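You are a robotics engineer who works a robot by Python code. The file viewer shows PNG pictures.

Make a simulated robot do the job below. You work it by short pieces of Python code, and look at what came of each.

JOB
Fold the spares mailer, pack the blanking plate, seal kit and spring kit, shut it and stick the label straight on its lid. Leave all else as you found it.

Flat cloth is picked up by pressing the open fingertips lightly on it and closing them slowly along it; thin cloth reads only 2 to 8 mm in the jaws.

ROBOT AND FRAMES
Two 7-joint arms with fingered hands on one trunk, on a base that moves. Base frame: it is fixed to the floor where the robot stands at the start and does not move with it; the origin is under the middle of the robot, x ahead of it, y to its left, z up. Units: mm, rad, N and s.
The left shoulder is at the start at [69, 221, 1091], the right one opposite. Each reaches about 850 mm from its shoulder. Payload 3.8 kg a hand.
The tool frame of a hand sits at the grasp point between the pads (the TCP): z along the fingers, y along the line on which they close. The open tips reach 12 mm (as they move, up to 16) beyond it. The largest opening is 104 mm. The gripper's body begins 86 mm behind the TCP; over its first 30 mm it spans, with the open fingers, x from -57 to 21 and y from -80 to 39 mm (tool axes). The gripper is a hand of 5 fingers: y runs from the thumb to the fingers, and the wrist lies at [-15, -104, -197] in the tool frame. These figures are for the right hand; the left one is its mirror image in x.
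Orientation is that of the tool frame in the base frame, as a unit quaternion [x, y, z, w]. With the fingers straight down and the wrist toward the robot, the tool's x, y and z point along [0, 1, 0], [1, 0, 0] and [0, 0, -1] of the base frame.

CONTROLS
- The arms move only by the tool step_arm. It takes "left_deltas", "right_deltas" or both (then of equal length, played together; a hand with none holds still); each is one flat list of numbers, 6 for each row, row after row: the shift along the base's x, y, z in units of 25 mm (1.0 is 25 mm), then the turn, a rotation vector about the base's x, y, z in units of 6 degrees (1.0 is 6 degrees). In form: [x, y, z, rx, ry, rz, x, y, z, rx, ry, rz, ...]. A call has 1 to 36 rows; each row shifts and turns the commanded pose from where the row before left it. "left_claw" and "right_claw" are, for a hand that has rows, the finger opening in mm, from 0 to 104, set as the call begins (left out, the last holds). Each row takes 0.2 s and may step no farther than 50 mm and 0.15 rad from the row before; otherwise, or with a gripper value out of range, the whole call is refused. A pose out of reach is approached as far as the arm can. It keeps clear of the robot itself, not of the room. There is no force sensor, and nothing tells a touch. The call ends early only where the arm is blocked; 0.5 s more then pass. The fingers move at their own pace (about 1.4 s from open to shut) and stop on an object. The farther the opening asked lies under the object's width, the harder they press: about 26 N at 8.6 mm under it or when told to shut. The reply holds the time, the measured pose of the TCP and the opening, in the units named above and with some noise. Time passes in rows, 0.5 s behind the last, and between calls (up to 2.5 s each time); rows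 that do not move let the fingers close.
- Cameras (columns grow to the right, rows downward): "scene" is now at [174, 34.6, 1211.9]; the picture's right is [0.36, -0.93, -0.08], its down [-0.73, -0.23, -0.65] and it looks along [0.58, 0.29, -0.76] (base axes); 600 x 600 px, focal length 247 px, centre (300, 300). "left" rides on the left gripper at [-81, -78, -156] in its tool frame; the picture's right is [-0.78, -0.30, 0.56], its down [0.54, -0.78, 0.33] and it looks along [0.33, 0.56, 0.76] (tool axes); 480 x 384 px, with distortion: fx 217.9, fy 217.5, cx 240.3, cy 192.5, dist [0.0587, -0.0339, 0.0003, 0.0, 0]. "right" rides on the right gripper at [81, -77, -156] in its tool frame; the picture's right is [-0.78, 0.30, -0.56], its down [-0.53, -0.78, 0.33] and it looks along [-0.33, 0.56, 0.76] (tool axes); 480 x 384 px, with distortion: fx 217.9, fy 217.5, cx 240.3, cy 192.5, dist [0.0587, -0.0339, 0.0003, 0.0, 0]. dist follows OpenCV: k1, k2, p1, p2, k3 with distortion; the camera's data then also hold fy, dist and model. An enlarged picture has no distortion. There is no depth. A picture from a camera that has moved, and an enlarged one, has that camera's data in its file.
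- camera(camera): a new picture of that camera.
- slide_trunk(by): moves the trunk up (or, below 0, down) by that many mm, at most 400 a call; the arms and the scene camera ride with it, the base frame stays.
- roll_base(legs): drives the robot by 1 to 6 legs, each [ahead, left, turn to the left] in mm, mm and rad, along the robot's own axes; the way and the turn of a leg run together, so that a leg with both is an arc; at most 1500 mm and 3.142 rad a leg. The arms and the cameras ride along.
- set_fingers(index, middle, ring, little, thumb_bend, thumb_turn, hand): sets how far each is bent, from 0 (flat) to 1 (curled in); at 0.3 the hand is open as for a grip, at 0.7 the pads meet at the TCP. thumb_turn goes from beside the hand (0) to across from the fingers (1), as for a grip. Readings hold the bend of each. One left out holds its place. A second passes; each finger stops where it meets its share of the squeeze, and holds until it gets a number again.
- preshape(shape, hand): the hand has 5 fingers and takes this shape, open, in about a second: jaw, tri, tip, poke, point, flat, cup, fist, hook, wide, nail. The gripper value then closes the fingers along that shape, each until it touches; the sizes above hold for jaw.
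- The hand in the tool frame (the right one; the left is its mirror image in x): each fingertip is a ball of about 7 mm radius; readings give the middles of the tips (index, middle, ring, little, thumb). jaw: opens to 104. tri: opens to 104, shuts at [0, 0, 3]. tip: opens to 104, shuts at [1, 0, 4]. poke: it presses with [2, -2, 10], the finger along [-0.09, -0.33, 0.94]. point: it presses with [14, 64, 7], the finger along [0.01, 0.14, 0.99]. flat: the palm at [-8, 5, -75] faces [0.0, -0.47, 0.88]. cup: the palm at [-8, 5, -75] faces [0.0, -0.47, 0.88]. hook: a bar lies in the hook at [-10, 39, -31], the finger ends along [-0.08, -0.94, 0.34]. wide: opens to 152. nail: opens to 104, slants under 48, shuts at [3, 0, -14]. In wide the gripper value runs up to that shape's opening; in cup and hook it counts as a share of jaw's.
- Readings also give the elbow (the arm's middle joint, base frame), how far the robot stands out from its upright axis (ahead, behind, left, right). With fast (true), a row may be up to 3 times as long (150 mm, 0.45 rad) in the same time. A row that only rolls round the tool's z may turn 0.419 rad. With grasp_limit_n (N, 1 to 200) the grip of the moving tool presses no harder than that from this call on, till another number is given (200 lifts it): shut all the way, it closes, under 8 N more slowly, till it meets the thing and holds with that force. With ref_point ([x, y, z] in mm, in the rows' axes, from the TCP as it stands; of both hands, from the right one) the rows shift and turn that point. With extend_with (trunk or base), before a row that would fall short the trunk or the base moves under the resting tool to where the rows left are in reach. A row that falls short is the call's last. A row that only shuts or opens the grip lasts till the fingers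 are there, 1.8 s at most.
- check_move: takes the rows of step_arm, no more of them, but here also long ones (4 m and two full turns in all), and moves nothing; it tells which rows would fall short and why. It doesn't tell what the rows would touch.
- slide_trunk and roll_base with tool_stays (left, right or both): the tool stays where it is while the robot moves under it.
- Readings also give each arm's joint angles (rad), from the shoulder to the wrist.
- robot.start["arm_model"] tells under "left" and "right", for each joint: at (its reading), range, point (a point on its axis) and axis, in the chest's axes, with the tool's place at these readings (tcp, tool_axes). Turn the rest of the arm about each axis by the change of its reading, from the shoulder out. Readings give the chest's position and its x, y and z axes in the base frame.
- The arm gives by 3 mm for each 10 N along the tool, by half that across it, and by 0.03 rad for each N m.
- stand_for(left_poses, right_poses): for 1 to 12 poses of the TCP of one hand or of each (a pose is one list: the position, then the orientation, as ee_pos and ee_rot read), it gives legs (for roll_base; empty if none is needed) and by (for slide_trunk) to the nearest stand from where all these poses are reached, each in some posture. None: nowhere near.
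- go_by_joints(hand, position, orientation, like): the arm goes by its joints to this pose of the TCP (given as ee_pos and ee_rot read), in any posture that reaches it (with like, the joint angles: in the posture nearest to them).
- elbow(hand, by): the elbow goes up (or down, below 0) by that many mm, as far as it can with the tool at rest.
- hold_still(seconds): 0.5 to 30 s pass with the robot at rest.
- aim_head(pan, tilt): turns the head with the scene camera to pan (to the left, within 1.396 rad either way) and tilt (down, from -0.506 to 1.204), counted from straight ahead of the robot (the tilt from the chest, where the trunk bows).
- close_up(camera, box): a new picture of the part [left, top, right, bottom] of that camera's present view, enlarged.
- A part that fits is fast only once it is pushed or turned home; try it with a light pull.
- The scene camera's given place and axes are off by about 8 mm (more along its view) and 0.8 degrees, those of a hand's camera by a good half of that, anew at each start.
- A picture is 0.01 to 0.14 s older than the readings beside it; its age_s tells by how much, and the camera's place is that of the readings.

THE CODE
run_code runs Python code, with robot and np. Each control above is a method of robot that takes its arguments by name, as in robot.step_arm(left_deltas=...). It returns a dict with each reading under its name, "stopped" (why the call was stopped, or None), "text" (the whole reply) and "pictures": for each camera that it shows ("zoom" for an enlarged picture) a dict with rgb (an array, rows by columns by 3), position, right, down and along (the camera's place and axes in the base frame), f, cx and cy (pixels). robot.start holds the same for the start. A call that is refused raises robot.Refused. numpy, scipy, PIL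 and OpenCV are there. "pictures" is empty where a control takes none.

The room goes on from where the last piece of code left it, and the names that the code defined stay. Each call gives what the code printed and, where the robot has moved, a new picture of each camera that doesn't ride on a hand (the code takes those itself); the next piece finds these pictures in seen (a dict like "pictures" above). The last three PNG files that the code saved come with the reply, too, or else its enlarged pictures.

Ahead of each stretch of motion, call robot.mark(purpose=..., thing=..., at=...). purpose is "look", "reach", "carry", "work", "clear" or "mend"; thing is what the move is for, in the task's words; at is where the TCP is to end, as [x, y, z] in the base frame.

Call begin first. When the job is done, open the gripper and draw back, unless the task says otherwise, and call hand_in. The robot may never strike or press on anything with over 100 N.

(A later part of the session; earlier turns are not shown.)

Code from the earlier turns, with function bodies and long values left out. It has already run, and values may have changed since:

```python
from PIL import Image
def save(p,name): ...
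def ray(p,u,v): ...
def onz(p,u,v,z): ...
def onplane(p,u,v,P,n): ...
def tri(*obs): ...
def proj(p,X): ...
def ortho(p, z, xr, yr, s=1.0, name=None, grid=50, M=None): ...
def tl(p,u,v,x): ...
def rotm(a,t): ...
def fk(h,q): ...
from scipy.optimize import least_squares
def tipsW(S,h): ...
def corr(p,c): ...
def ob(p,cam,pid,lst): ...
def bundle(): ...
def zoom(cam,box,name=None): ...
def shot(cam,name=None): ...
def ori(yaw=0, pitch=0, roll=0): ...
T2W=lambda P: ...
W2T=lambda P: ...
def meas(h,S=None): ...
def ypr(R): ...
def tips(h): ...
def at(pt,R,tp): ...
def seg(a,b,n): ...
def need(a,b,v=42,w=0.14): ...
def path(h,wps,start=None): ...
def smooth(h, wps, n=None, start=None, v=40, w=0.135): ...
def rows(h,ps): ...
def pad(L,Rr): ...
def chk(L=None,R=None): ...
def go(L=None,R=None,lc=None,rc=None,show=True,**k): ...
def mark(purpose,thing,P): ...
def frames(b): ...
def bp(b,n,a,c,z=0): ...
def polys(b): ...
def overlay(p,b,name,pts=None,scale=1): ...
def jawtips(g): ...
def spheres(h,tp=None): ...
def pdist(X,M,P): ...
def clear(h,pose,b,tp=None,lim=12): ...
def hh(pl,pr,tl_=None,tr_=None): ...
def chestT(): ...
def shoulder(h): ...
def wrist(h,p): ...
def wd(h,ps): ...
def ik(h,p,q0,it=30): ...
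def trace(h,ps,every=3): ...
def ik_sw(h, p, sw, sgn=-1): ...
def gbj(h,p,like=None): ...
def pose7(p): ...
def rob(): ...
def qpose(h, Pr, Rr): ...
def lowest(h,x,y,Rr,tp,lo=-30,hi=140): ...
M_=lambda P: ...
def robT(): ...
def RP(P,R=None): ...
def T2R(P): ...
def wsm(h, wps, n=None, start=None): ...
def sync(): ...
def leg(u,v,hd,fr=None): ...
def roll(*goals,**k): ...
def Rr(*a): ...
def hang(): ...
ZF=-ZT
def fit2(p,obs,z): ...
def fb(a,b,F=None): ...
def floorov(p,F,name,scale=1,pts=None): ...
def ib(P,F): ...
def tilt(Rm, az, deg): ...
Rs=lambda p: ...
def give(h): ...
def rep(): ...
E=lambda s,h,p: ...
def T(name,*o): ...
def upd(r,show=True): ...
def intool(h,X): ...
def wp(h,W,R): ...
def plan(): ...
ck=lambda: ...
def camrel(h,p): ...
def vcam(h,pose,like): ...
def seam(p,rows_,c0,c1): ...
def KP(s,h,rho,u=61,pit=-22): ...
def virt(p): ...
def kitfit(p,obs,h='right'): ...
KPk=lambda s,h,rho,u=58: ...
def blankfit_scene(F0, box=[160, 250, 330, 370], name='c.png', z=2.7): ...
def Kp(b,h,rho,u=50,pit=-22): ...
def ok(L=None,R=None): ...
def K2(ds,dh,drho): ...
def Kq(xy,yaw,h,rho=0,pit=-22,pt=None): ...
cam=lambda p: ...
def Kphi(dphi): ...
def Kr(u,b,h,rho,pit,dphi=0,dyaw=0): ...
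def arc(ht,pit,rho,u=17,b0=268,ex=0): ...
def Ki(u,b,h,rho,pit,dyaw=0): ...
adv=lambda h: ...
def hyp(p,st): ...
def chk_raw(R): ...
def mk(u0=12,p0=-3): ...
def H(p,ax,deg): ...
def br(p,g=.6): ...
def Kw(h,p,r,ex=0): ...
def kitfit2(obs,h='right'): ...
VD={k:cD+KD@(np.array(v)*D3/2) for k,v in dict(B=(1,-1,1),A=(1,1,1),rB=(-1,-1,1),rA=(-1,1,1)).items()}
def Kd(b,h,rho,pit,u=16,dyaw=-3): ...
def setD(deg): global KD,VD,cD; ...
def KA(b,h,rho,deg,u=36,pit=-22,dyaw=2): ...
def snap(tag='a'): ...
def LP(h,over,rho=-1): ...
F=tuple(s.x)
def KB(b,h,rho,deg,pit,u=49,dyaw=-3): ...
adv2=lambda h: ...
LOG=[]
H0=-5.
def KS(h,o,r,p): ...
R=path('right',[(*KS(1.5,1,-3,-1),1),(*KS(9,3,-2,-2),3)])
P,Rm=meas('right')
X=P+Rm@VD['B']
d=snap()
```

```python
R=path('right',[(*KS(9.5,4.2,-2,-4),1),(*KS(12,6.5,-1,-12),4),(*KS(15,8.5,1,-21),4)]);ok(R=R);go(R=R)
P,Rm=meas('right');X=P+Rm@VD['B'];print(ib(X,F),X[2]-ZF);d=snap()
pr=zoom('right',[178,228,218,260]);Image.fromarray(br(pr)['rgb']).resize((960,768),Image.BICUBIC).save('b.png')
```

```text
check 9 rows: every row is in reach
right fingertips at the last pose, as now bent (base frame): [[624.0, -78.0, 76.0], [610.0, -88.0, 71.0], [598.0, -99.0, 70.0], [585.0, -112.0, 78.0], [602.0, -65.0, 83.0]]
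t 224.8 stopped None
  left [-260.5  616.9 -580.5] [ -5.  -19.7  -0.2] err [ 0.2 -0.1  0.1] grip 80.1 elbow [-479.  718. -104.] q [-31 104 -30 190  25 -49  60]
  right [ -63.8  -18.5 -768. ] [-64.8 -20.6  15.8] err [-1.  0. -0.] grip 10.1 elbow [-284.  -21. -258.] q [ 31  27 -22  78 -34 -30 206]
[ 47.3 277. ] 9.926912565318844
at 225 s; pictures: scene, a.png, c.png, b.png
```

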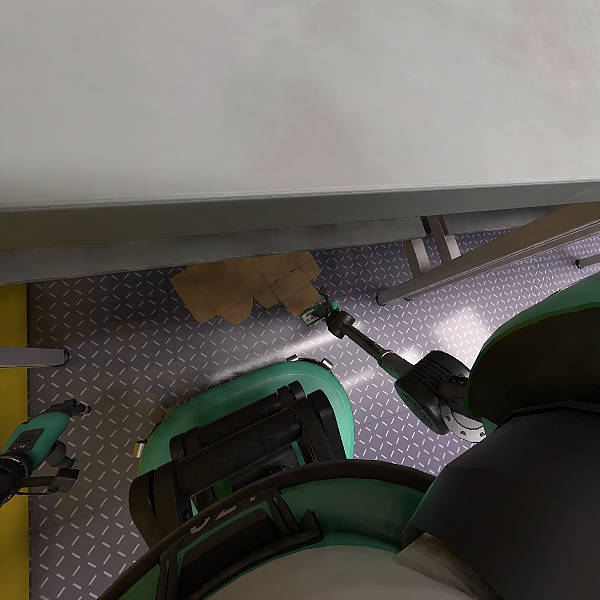

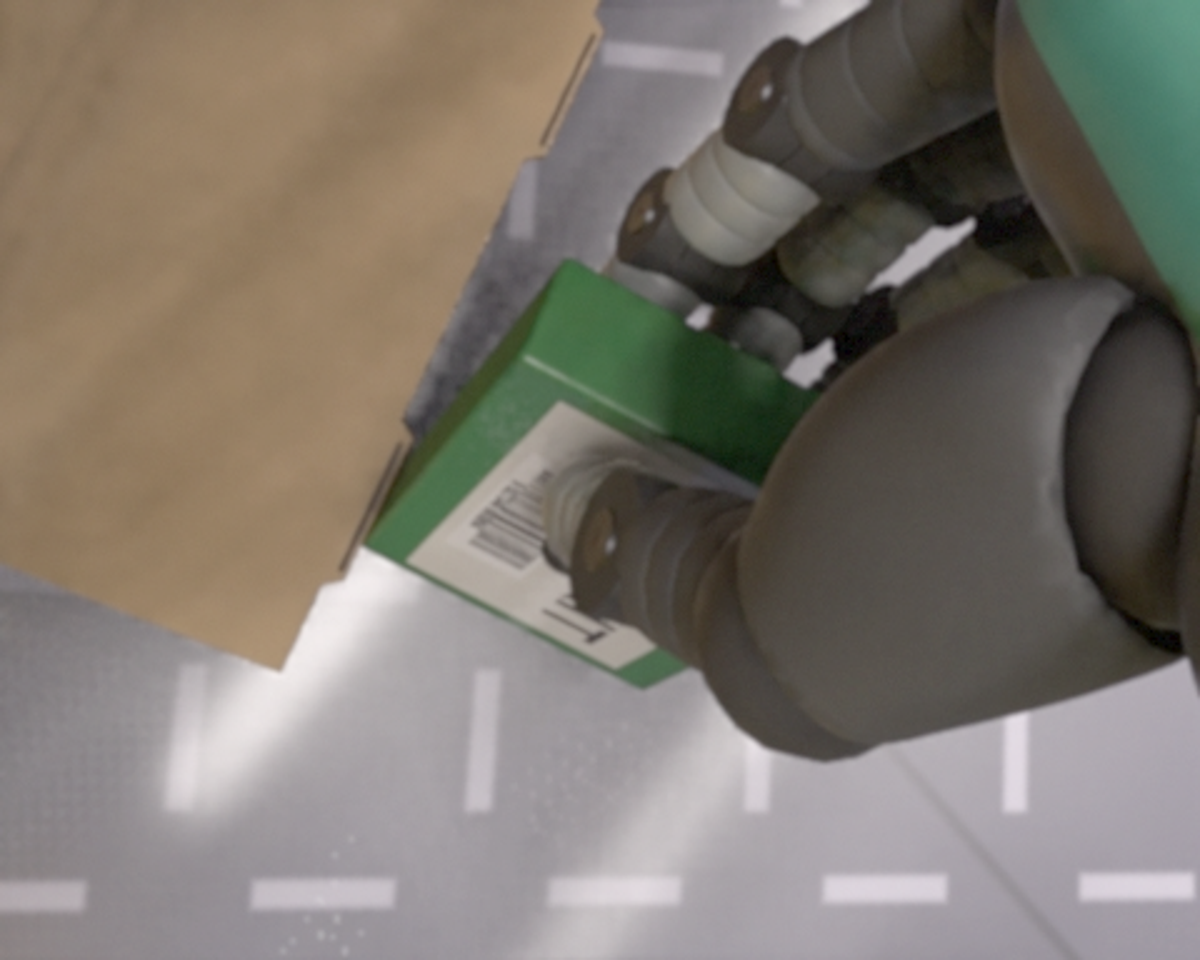

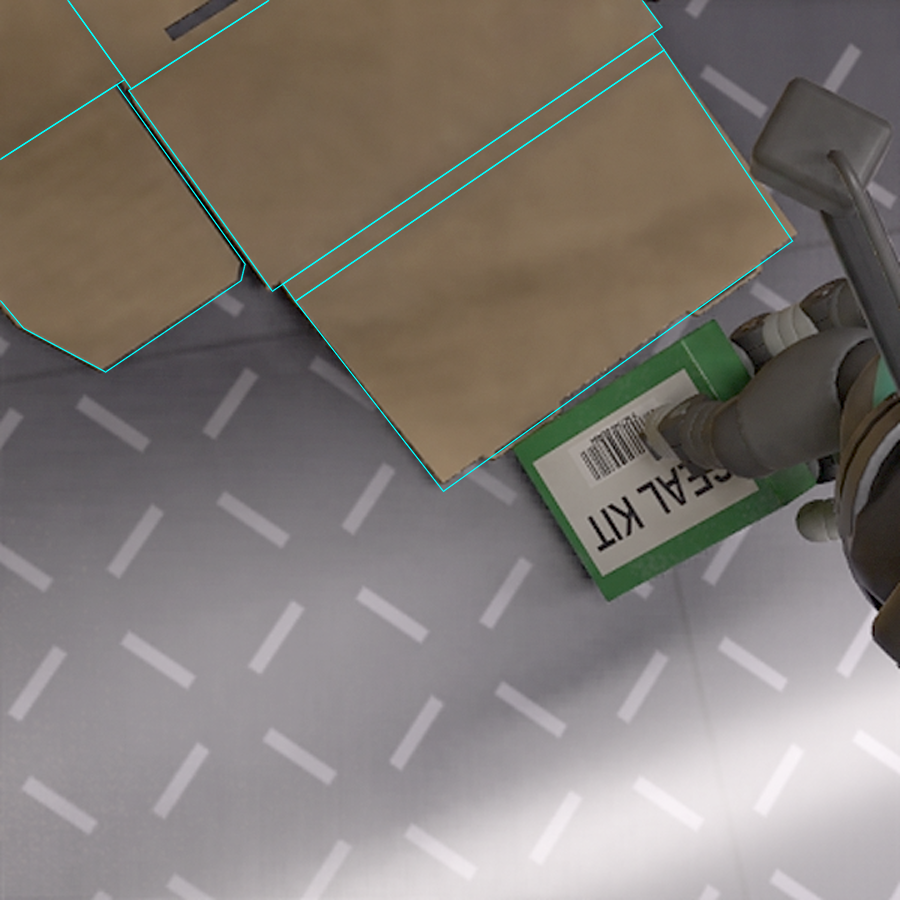

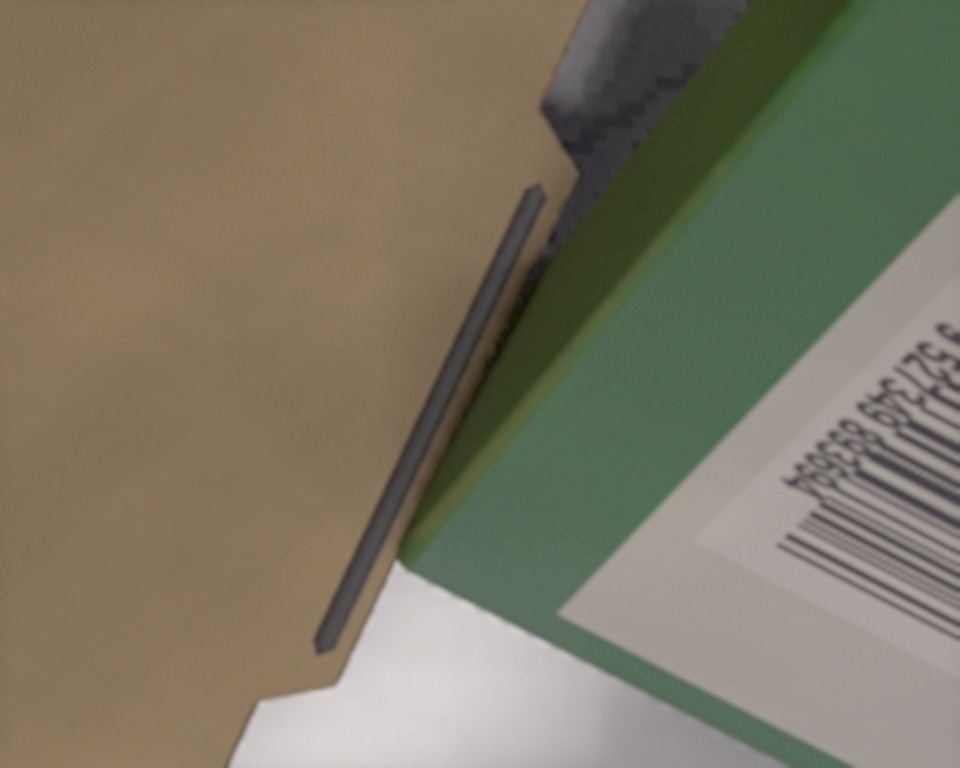

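```python
R=path('right',[(*KS(18,10,5,-21),3),(*KS(23,11.5,10,-21),3)])
R2=path('right',[(*KS(32,12.5,14,-21),4),(*KS(45,13,16,-21),4)],R[-1]);print(wd('right',R+R2));trace('right',R+R2,2);ok(R=R+R2)
go(R=R)
P,Rm=meas('right');X=P+Rm@VD['B'];print(ib(X,F),X[2]-ZF);d=snap()
pr=zoom('right',[180,230,220,262]);Image.fromarray(br(pr)['rgb']).resize((960,768),Image.BICUBIC).save('b.png')
```

```text
[597. 598. 599. 600. 602. 605. 605. 605. 606. 607. 605. 603. 602. 600.]
0 [ 30.  25. -18.  77. -40. -25. 209.] err0.000 elbow [-287.  -18. -262.] wd [597.]
2 [ 28.  21.  -7.  75. -54. -15. 214.] err0.000 elbow [-294.  -10. -263.] wd [599.]
4 [ 28.  14.  13.  71. -71.  -1. 213.] err0.000 elbow [-299.    5. -265.] wd [602.]
6 [ 28.   9.  28.  67. -77.  10. 207.] err0.000 elbow [-300.   15. -267.] wd [605.]
8 [ 28.   7.  35.  66. -77.  17. 202.] err0.000 elbow [-301.   18. -267.] wd [606.]
10 [ 27.   6.  36.  67. -76.  21. 201.] err0.000 elbow [-305.   18. -267.] wd [605.]
12 [ 24.   6.  35.  71. -76.  21. 203.] err0.000 elbow [-313.   18. -265.] wd [602.]
13 [ 23.   6.  35.  73. -76.  21. 204.] err0.000 elbow [-316.   17. -264.] wd [600.]
check 14 rows: every row is in reach
right fingertips at the last pose, as now bent (base frame): [[618.0, -84.0, 99.0], [606.0, -92.0, 90.0], [593.0, -102.0, 84.0], [579.0, -116.0, 86.0], [595.0, -72.0, 106.0]]
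t 226.5 stopped None
  left [-260.5  616.9 -580.5] [ -5.  -19.7  -0.2] err [ 0.2 -0.1  0.1] grip 80.1 elbow [-479.  718. -104.] q [-31 104 -30 190  25 -49  60]
  right [ -71.9  -23.9 -764.4] [-61.5 -20.6  27.8] err [-0.3 -1.2 -0. ] grip 10.0 elbow [-298.    9. -264.] q [ 29  11  23  67 -71   7 205]
[ 46.4 276.7] 17.396536975015692
at 226 s; pictures: scene, a.png, c.png, b.png
```

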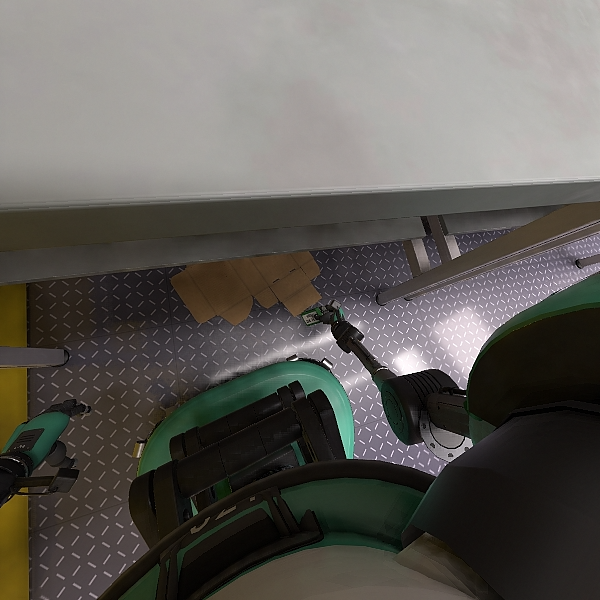

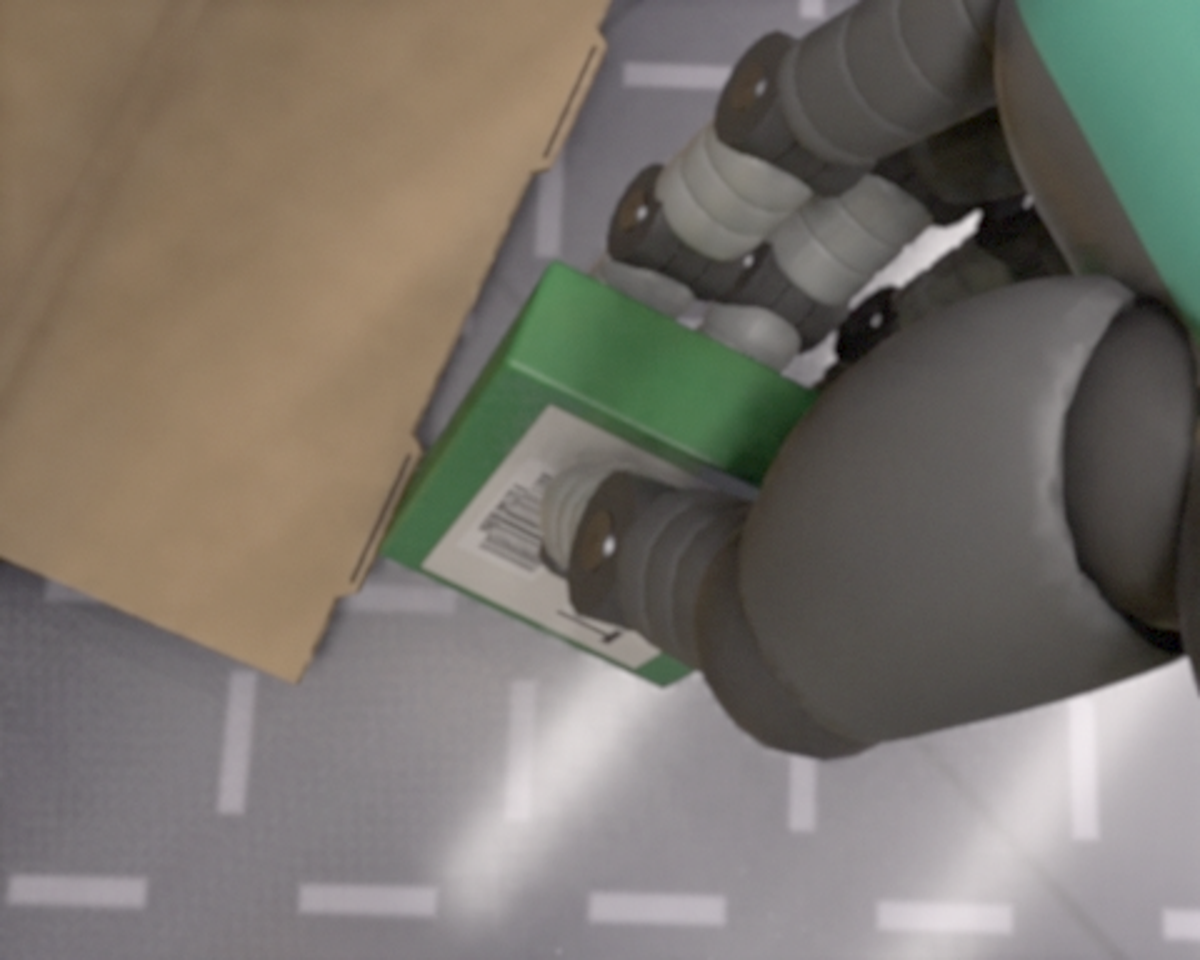

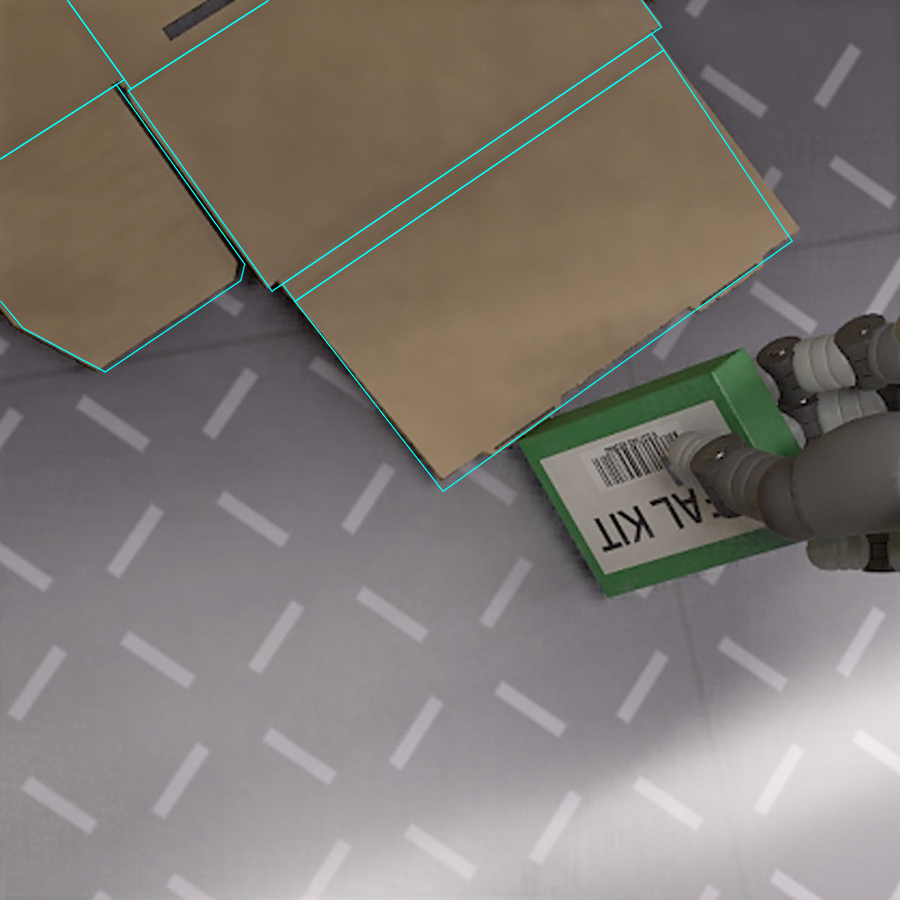

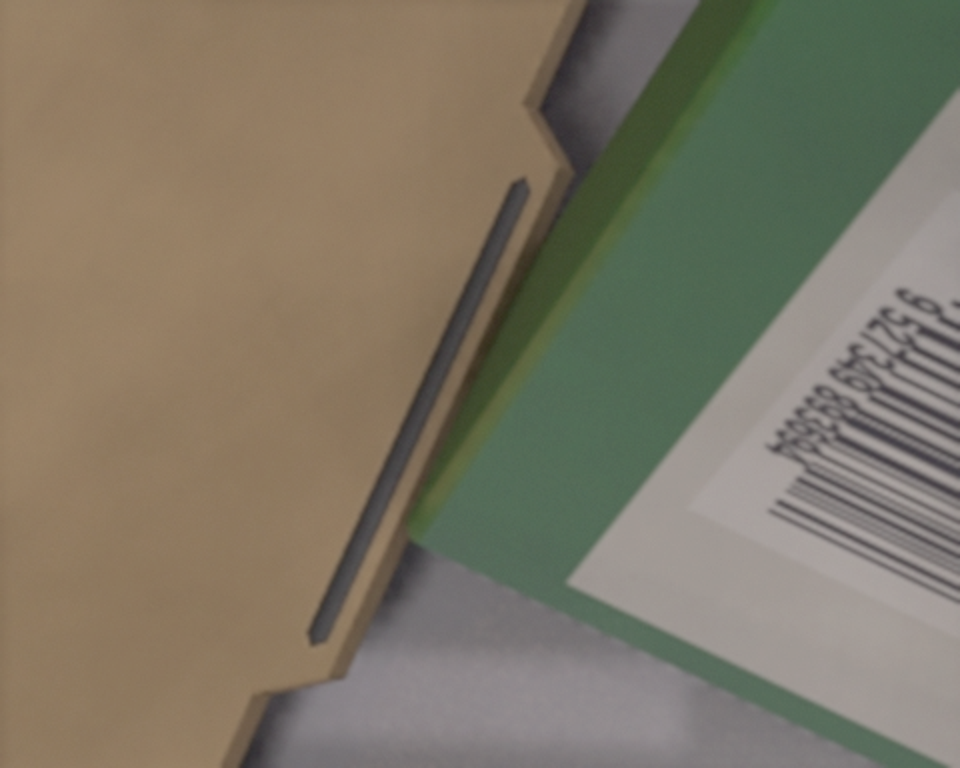

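```python
R=path('right',[(*KS(33,13.5,15,-21),5)]);ok(R=R)
go(R=R)
P,Rm=meas('right');X=P+Rm@VD['B'];print(ib(X,F),X[2]-ZF);d=snap()
pr=zoom('right',[180,230,220,262]);Image.fromarray(br(pr)['rgb']).resize((960,768),Image.BICUBIC).save('b.png')
```

```text
check 5 rows: every row is in reach
right fingertips at the last pose, as now bent (base frame): [[616.0, -85.0, 89.0], [604.0, -94.0, 79.0], [591.0, -105.0, 74.0], [577.0, -118.0, 76.0], [593.0, -74.0, 95.0]]
t 228.0 stopped None
  left [-260.5  616.9 -580.5] [ -5.  -19.7  -0.2] err [ 0.2 -0.1  0.1] grip 80.1 elbow [-479.  718. -104.] q [-31 104 -30 190  25 -49  60]
  right [ -76.   -24.8 -756.9] [-59.7 -19.8  34.8] err [-1.3 -0.6  0.6] grip 10.6 elbow [-295.   18. -269.] q [ 30   7  40  59 -70  27 192]
[ 46.8 273.4] 28.744578848976516
at 228 s; pictures: scene, a.png, c.png, b.png
```

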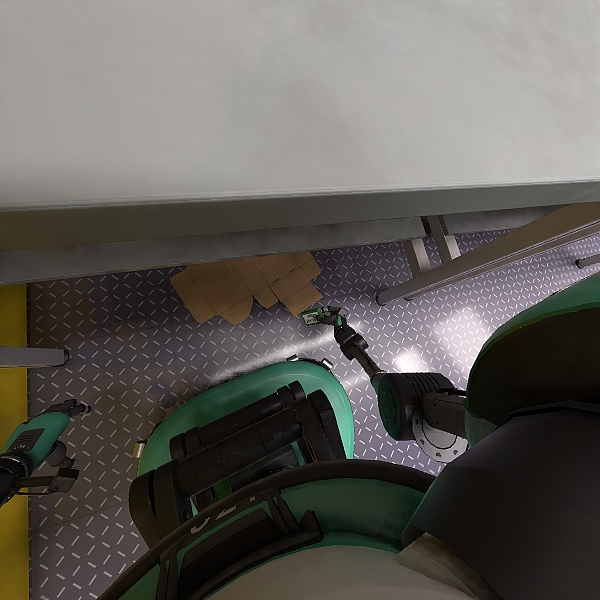

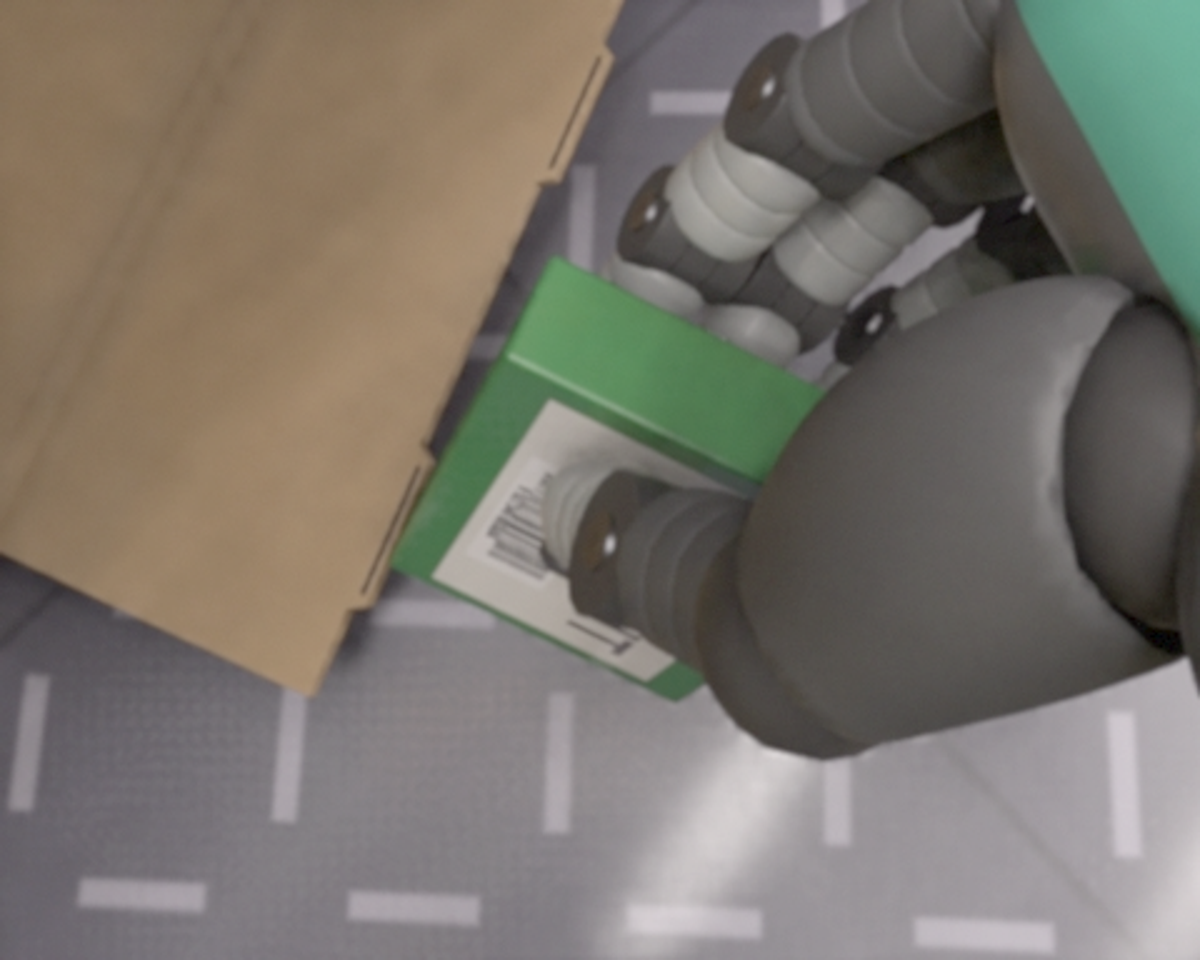

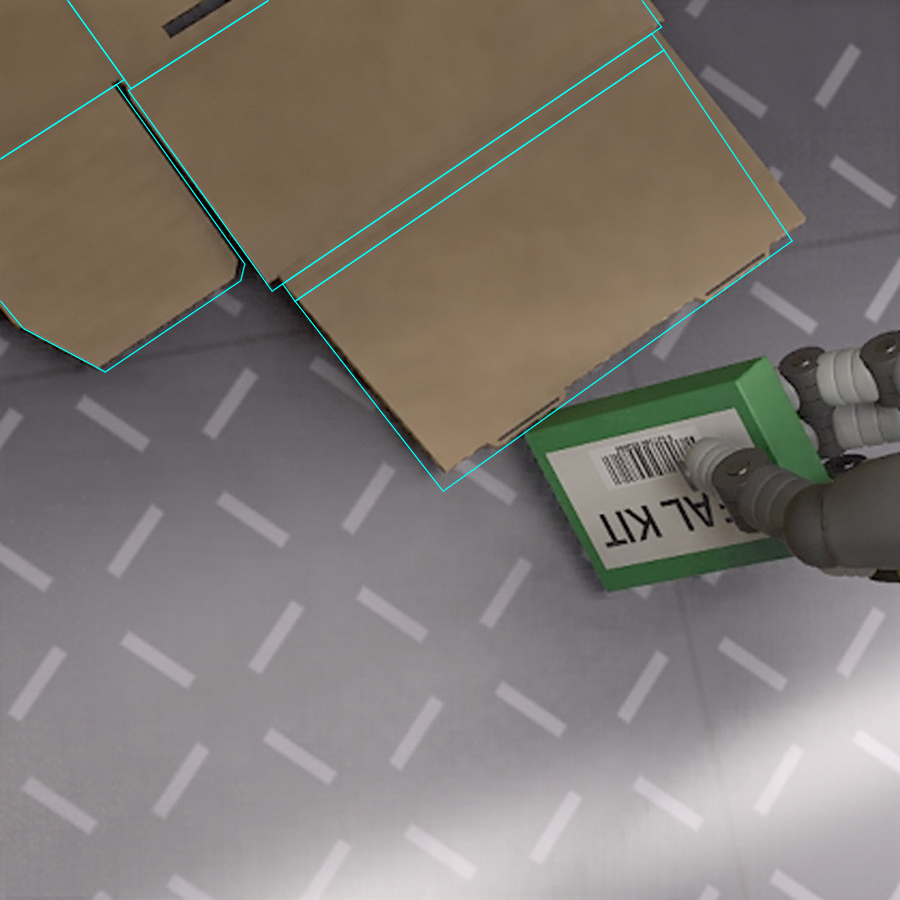

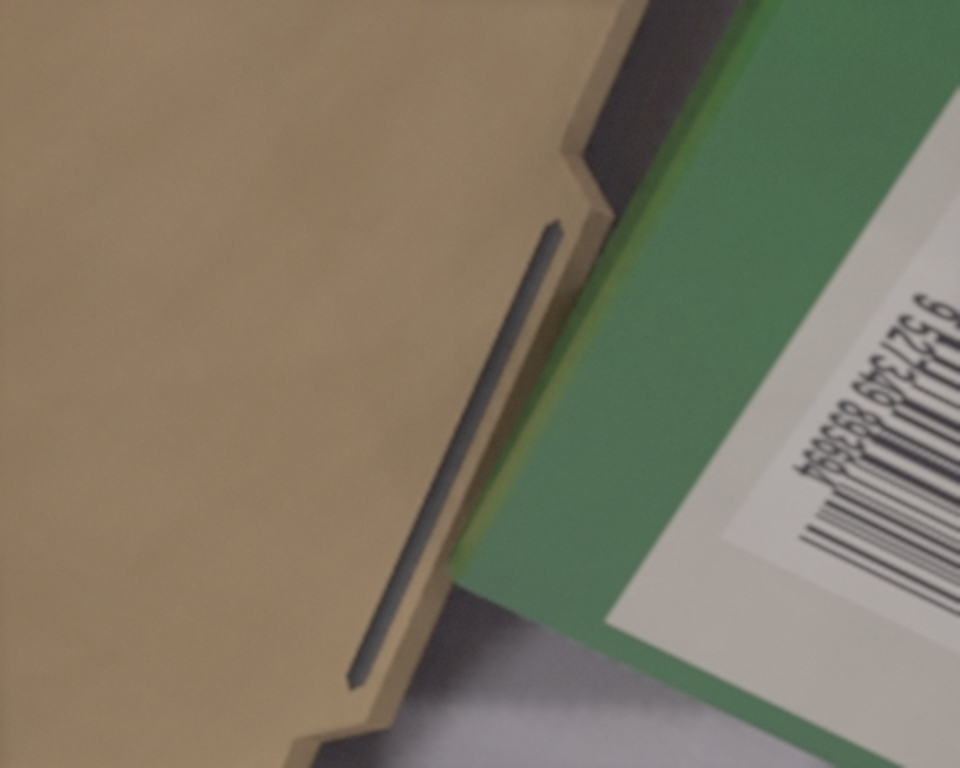

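```python
pr=zoom('right',[60,110,330,326]);Image.fromarray(br(pr)['rgb']).resize((1200,960),Image.BICUBIC).save('a.png')
ps=zoom('scene',[235,255,335,355]);Image.fromarray(br(ps)['rgb']).resize((1200,1200),Image.BICUBIC).save('b.png')
```

```text
at 228 s; pictures: a.png, b.png
```

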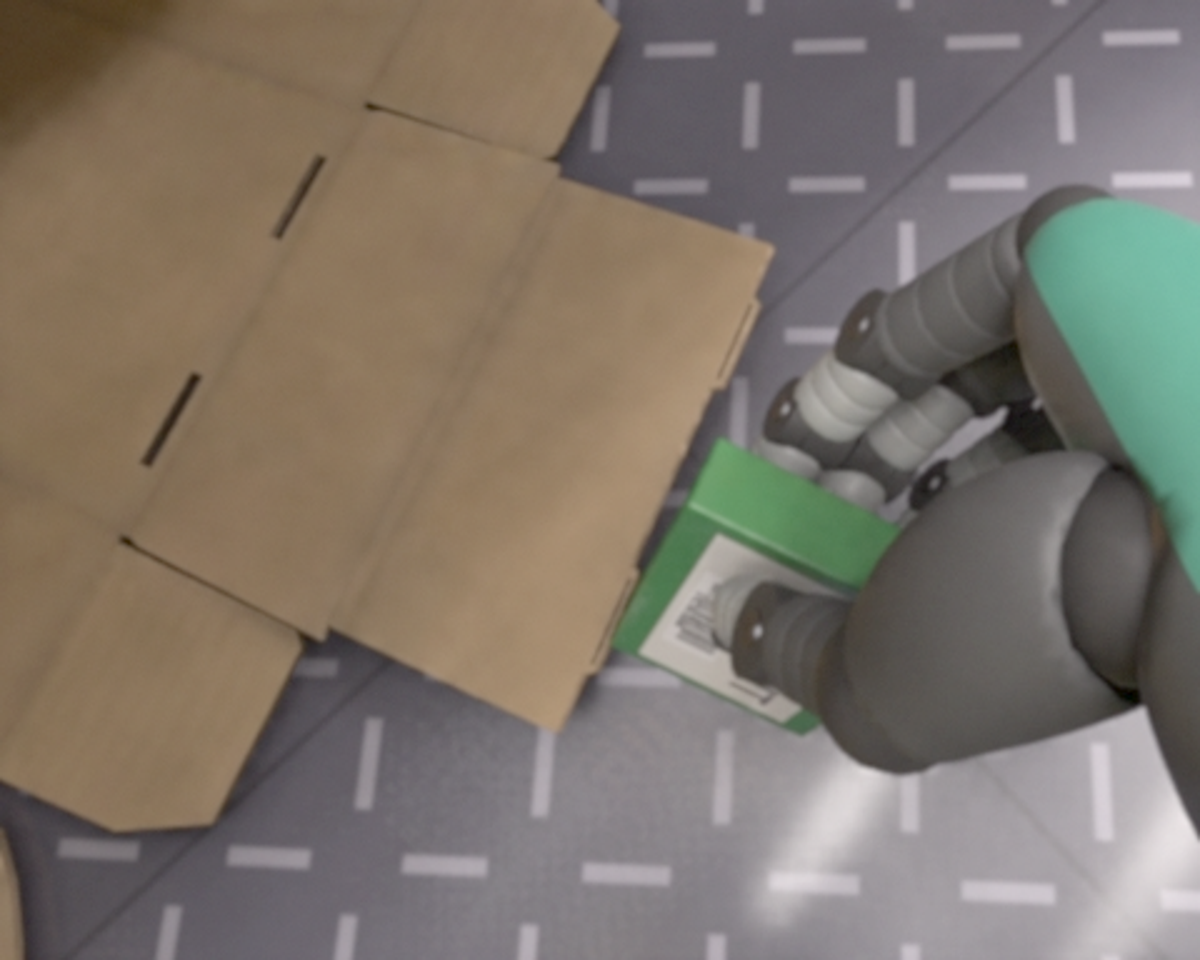

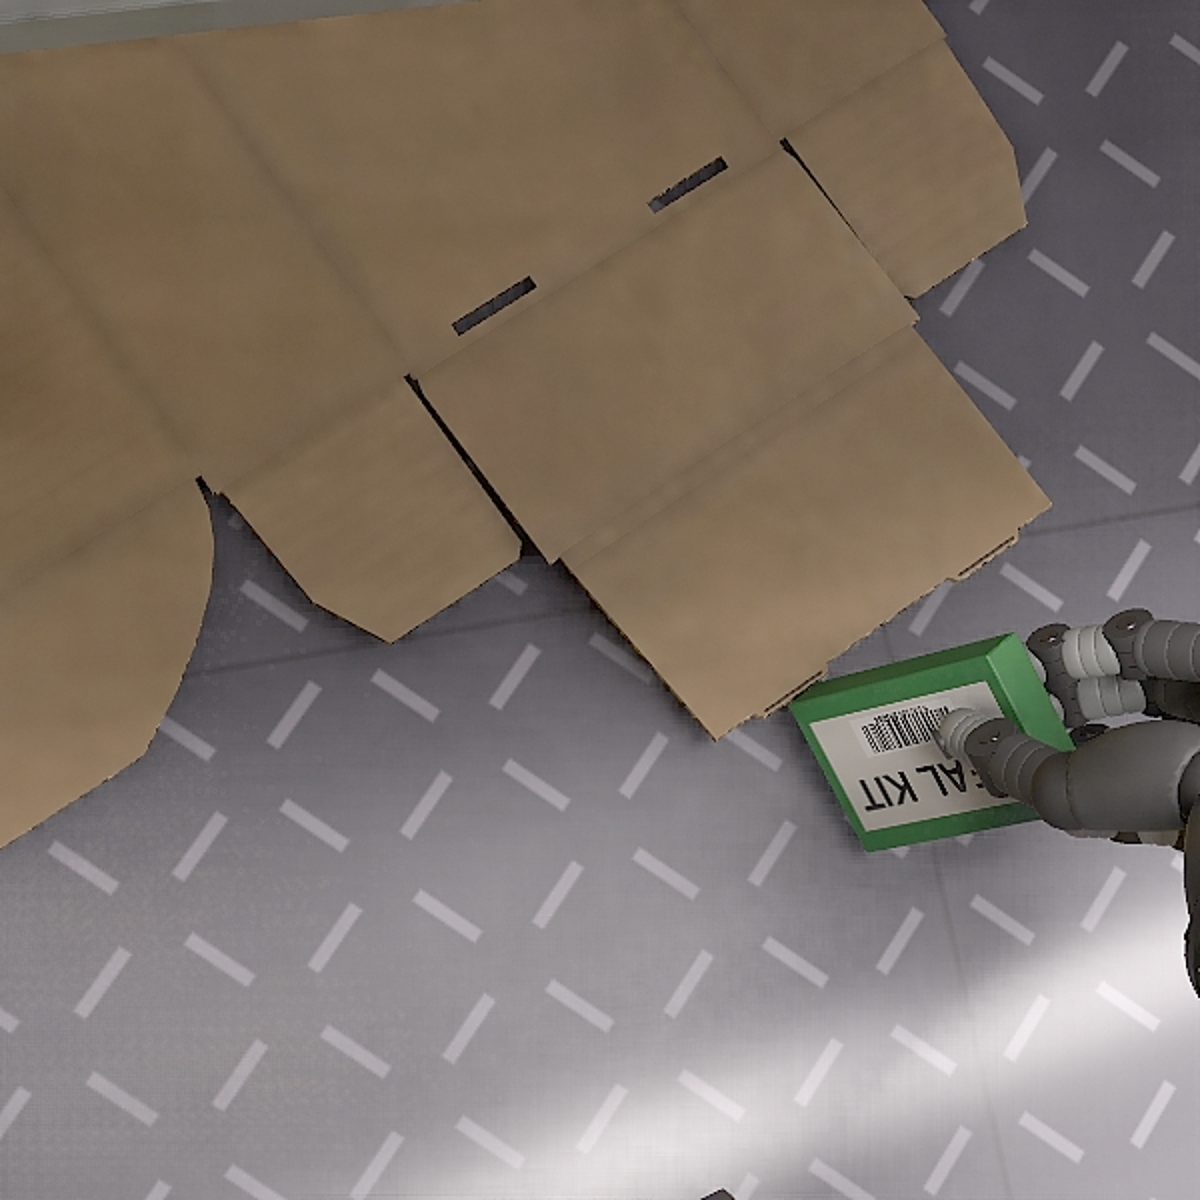

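```python
def fpt(x,n,a,b_):
    # x: u,v,yaw,lift(base tilt about far crease),o,s,i
    M=H([0,0,0],[0,0,1],x[2]);M[:3,3]=[x[0],x[1],ZF+2.7];M=M@H([0,-119,0],[1,0,0],x[3])
    if n in'osi':
        M=M@H([0,119,0],[1,0,0],x[4])
        if n in'si': M=M@H([0,194.5,0],[1,0,0],x[5])
        if n=='i': M=M@H([0,201,0],[1,0,0],x[5])
    return (M@[a,b_,0,1])[:3]
def flapfit(obs,x0):
    def res(x): return np.concatenate([(proj(p,T2W(fpt(x,n,a,b_)))[0]-[u,v])*w for p,n,a,b_,u,v,w in obs])
    s=least_squares(res,x0,loss='soft_l1');print('u v yaw base o s',s.x.round(1),'res',np.abs(s.fun).mean().round(2),np.abs(s.fun).max().round(1),'tip',ib(fpt(s.x,'i',47,276),F),fpt(s.x,'i',47,276)[2]-ZF);return s.x
PT=[('i',70,273.3),('i',-70,273.3),('o',77,194.5),('o',-77,194.5),('b',77,115.5),('b',-77,115.5),('b',133,186.5),('b',-133,186.5)]
o1=[(557,732),(774,247),(323,642),(559,165),(122,540),(366,104),(213,823),(619,27)];o2=[(716,741),(1051,504),(552,566),(919,317),(407,375),(782,140),(390,643),(1026,224)]
XF=flapfit([(pr,*q,u/2.5,v/2.5,1) for q,(u,v) in zip(PT,o1)]+[(ps,*q,u/2,v/2,1) for q,(u,v) in zip(PT,o2)],[*F,0,5,7])
```

```text
u v yaw base o s [215.2  95.5 114.2   0.5   5.6   2.7] res 0.73 1.8 tip [ 49.6 273.1] 28.913640722063064
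at 228 s; pictures: none, as the robot has not moved
```

```python
rec=lambda h:h*h/700+.03*h+1
B33=277-adv2(33)
def KL(h,o,r,ex=0,p=-21,u=47): return KB(B33-(rec(h)-rec(33))-ex,h+H0,r,4+.75*o,p,u)
R=path('right',[(*KL(55,14.5,21),7)]);R2=path('right',[(*KL(80,15,29),7),(*KL(110,15,38),7)],R[-1]);print(wd('right',R+R2));trace('right',R+R2,4);ok(R=R+R2)
mark('mend','fallen mailer blank',R[-1][0])
go(R=R)
d=snap()
pr=zoom('right',[182,232,222,264]);Image.fromarray(br(pr)['rgb']).resize((960,768),Image.BICUBIC).save('b.png')
```

```text
[609. 609. 609. 609. 609. 609. 609. 609. 610. 611. 612. 613. 614. 615. 616. 617. 618. 619. 621. 622. 624.]
0 [ 29.   6.  40.  61. -69.  28. 192.] err0.000 elbow [-299.   18. -267.] wd [609.]
4 [ 27.   6.  42.  62. -67.  36. 192.] err0.000 elbow [-306.   17. -266.] wd [609.]
8 [ 26.   6.  45.  60. -65.  47. 190.] err0.000 elbow [-309.   16. -266.] wd [610.]
12 [ 27.   7.  48.  54. -62.  59. 188.] err0.000 elbow [-305.   12. -266.] wd [614.]
16 [ 30.   9.  51.  44. -60.  74. 185.] err0.000 elbow [-295.    7. -266.] wd [618.]
20 [ 42.  16.  53.  15. -56.  95. 178.] err0.003 elbow [-267.   -4. -266.] wd [624.]
check 21 rows: every row is in reach
right fingertips at the last pose, as now bent (base frame): [[615.0, -88.0, 149.0], [606.0, -92.0, 135.0], [595.0, -100.0, 123.0], [582.0, -113.0, 117.0], [591.0, -77.0, 151.0]]
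t 229.9 stopped None
  left [-260.5  616.9 -580.5] [ -5.  -19.7  -0.2] err [ 0.2 -0.1  0.1] grip 80.1 elbow [-479.  718. -104.] q [-31 104 -30 190  25 -49  60]
  right [ -78.5  -27.4 -739.1] [-57.6 -19.2  41.5] err [-1. -2.  1.] grip 9.7 elbow [-308.   17. -265.] q [ 26   6  43  61 -66  41 191]
at 230 s; pictures: scene, a.png, c.png, b.png
```

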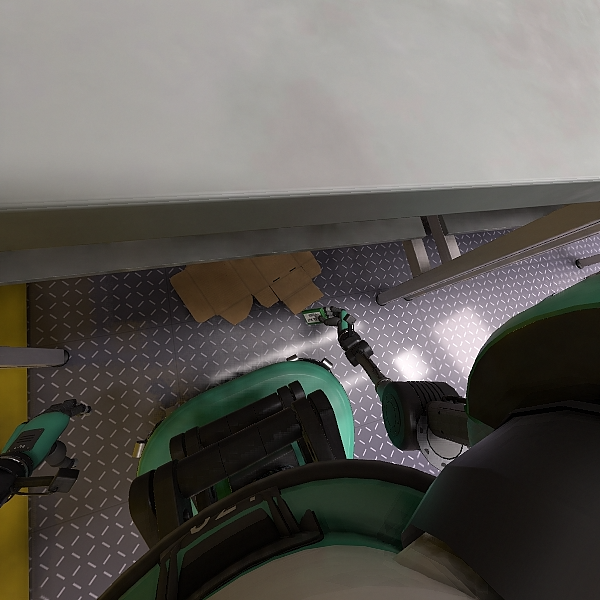

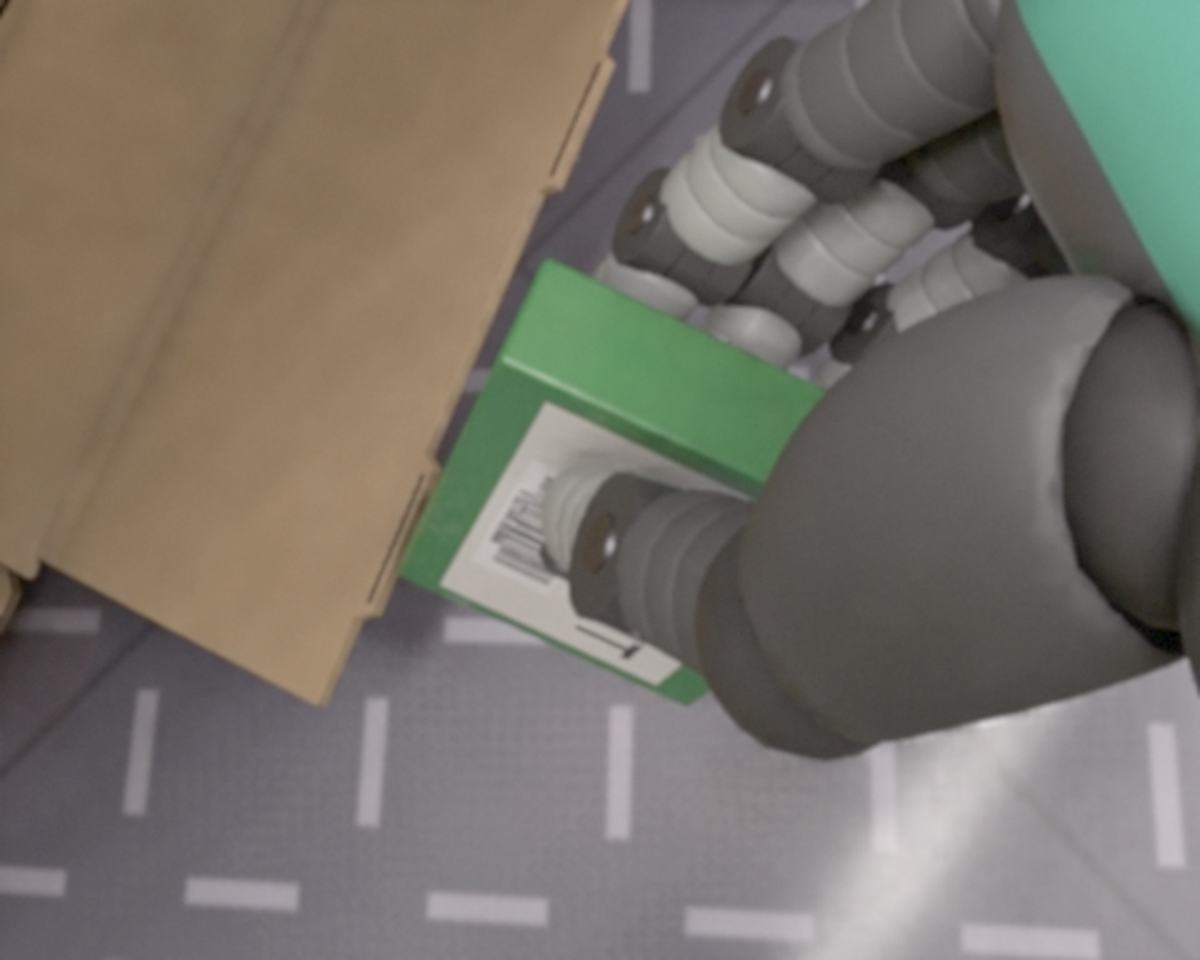

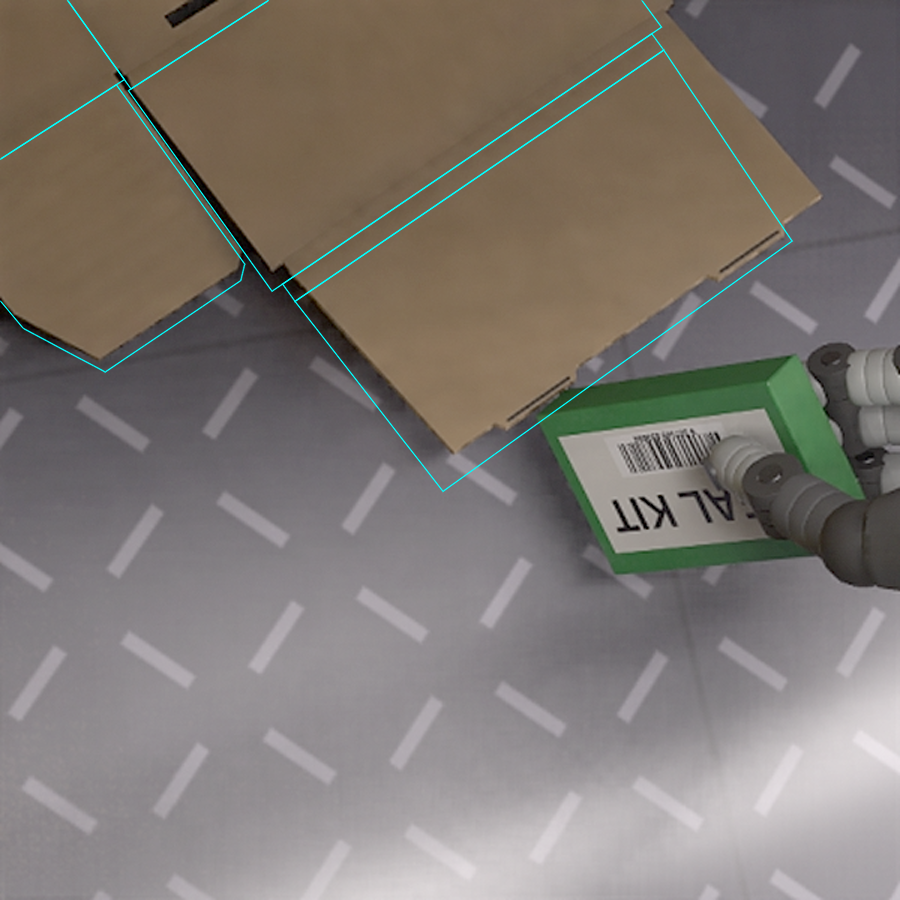

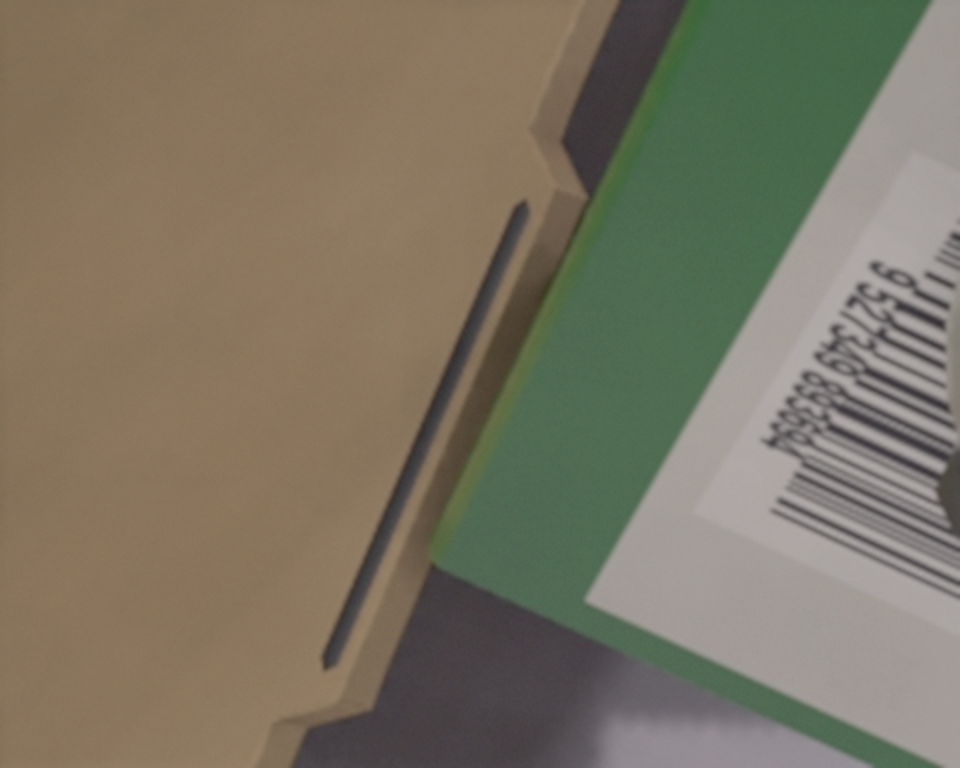

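```python
R=path('right',[(*KL(85,15,28),8)]);print(wd('right',R));ok(R=R)
go(R=R)
d=snap()
pr=zoom('right',[182,232,222,264]);Image.fromarray(br(pr)['rgb']).resize((960,768),Image.BICUBIC).save('b.png')
ps=zoom('scene',[160,230,340,360]);floorov(br(ps),F,'c.png',1.5)
```

```text
[608. 608. 607. 607. 606. 606. 606. 606.]
check 8 rows: every row is in reach
right fingertips at the last pose, as now bent (base frame): [[614.0, -88.0, 132.0], [604.0, -94.0, 120.0], [593.0, -103.0, 111.0], [579.0, -116.0, 107.0], [591.0, -77.0, 136.0]]
t 231.8 stopped None
  left [-260.5  616.9 -580.5] [ -5.  -19.7  -0.2] err [ 0.2 -0.1  0.1] grip 80.1 elbow [-479.  718. -104.] q [-31 104 -30 190  25 -49  60]
  right [ -77.7  -27.3 -716.4] [-55.3 -18.5  49.3] err [-0.2 -1.8 -0.2] grip 9.6 elbow [-323.   10. -262.] q [ 21   7  44  65 -62  55 193]
at 232 s; pictures: scene, a.png, b.png, c.png
```

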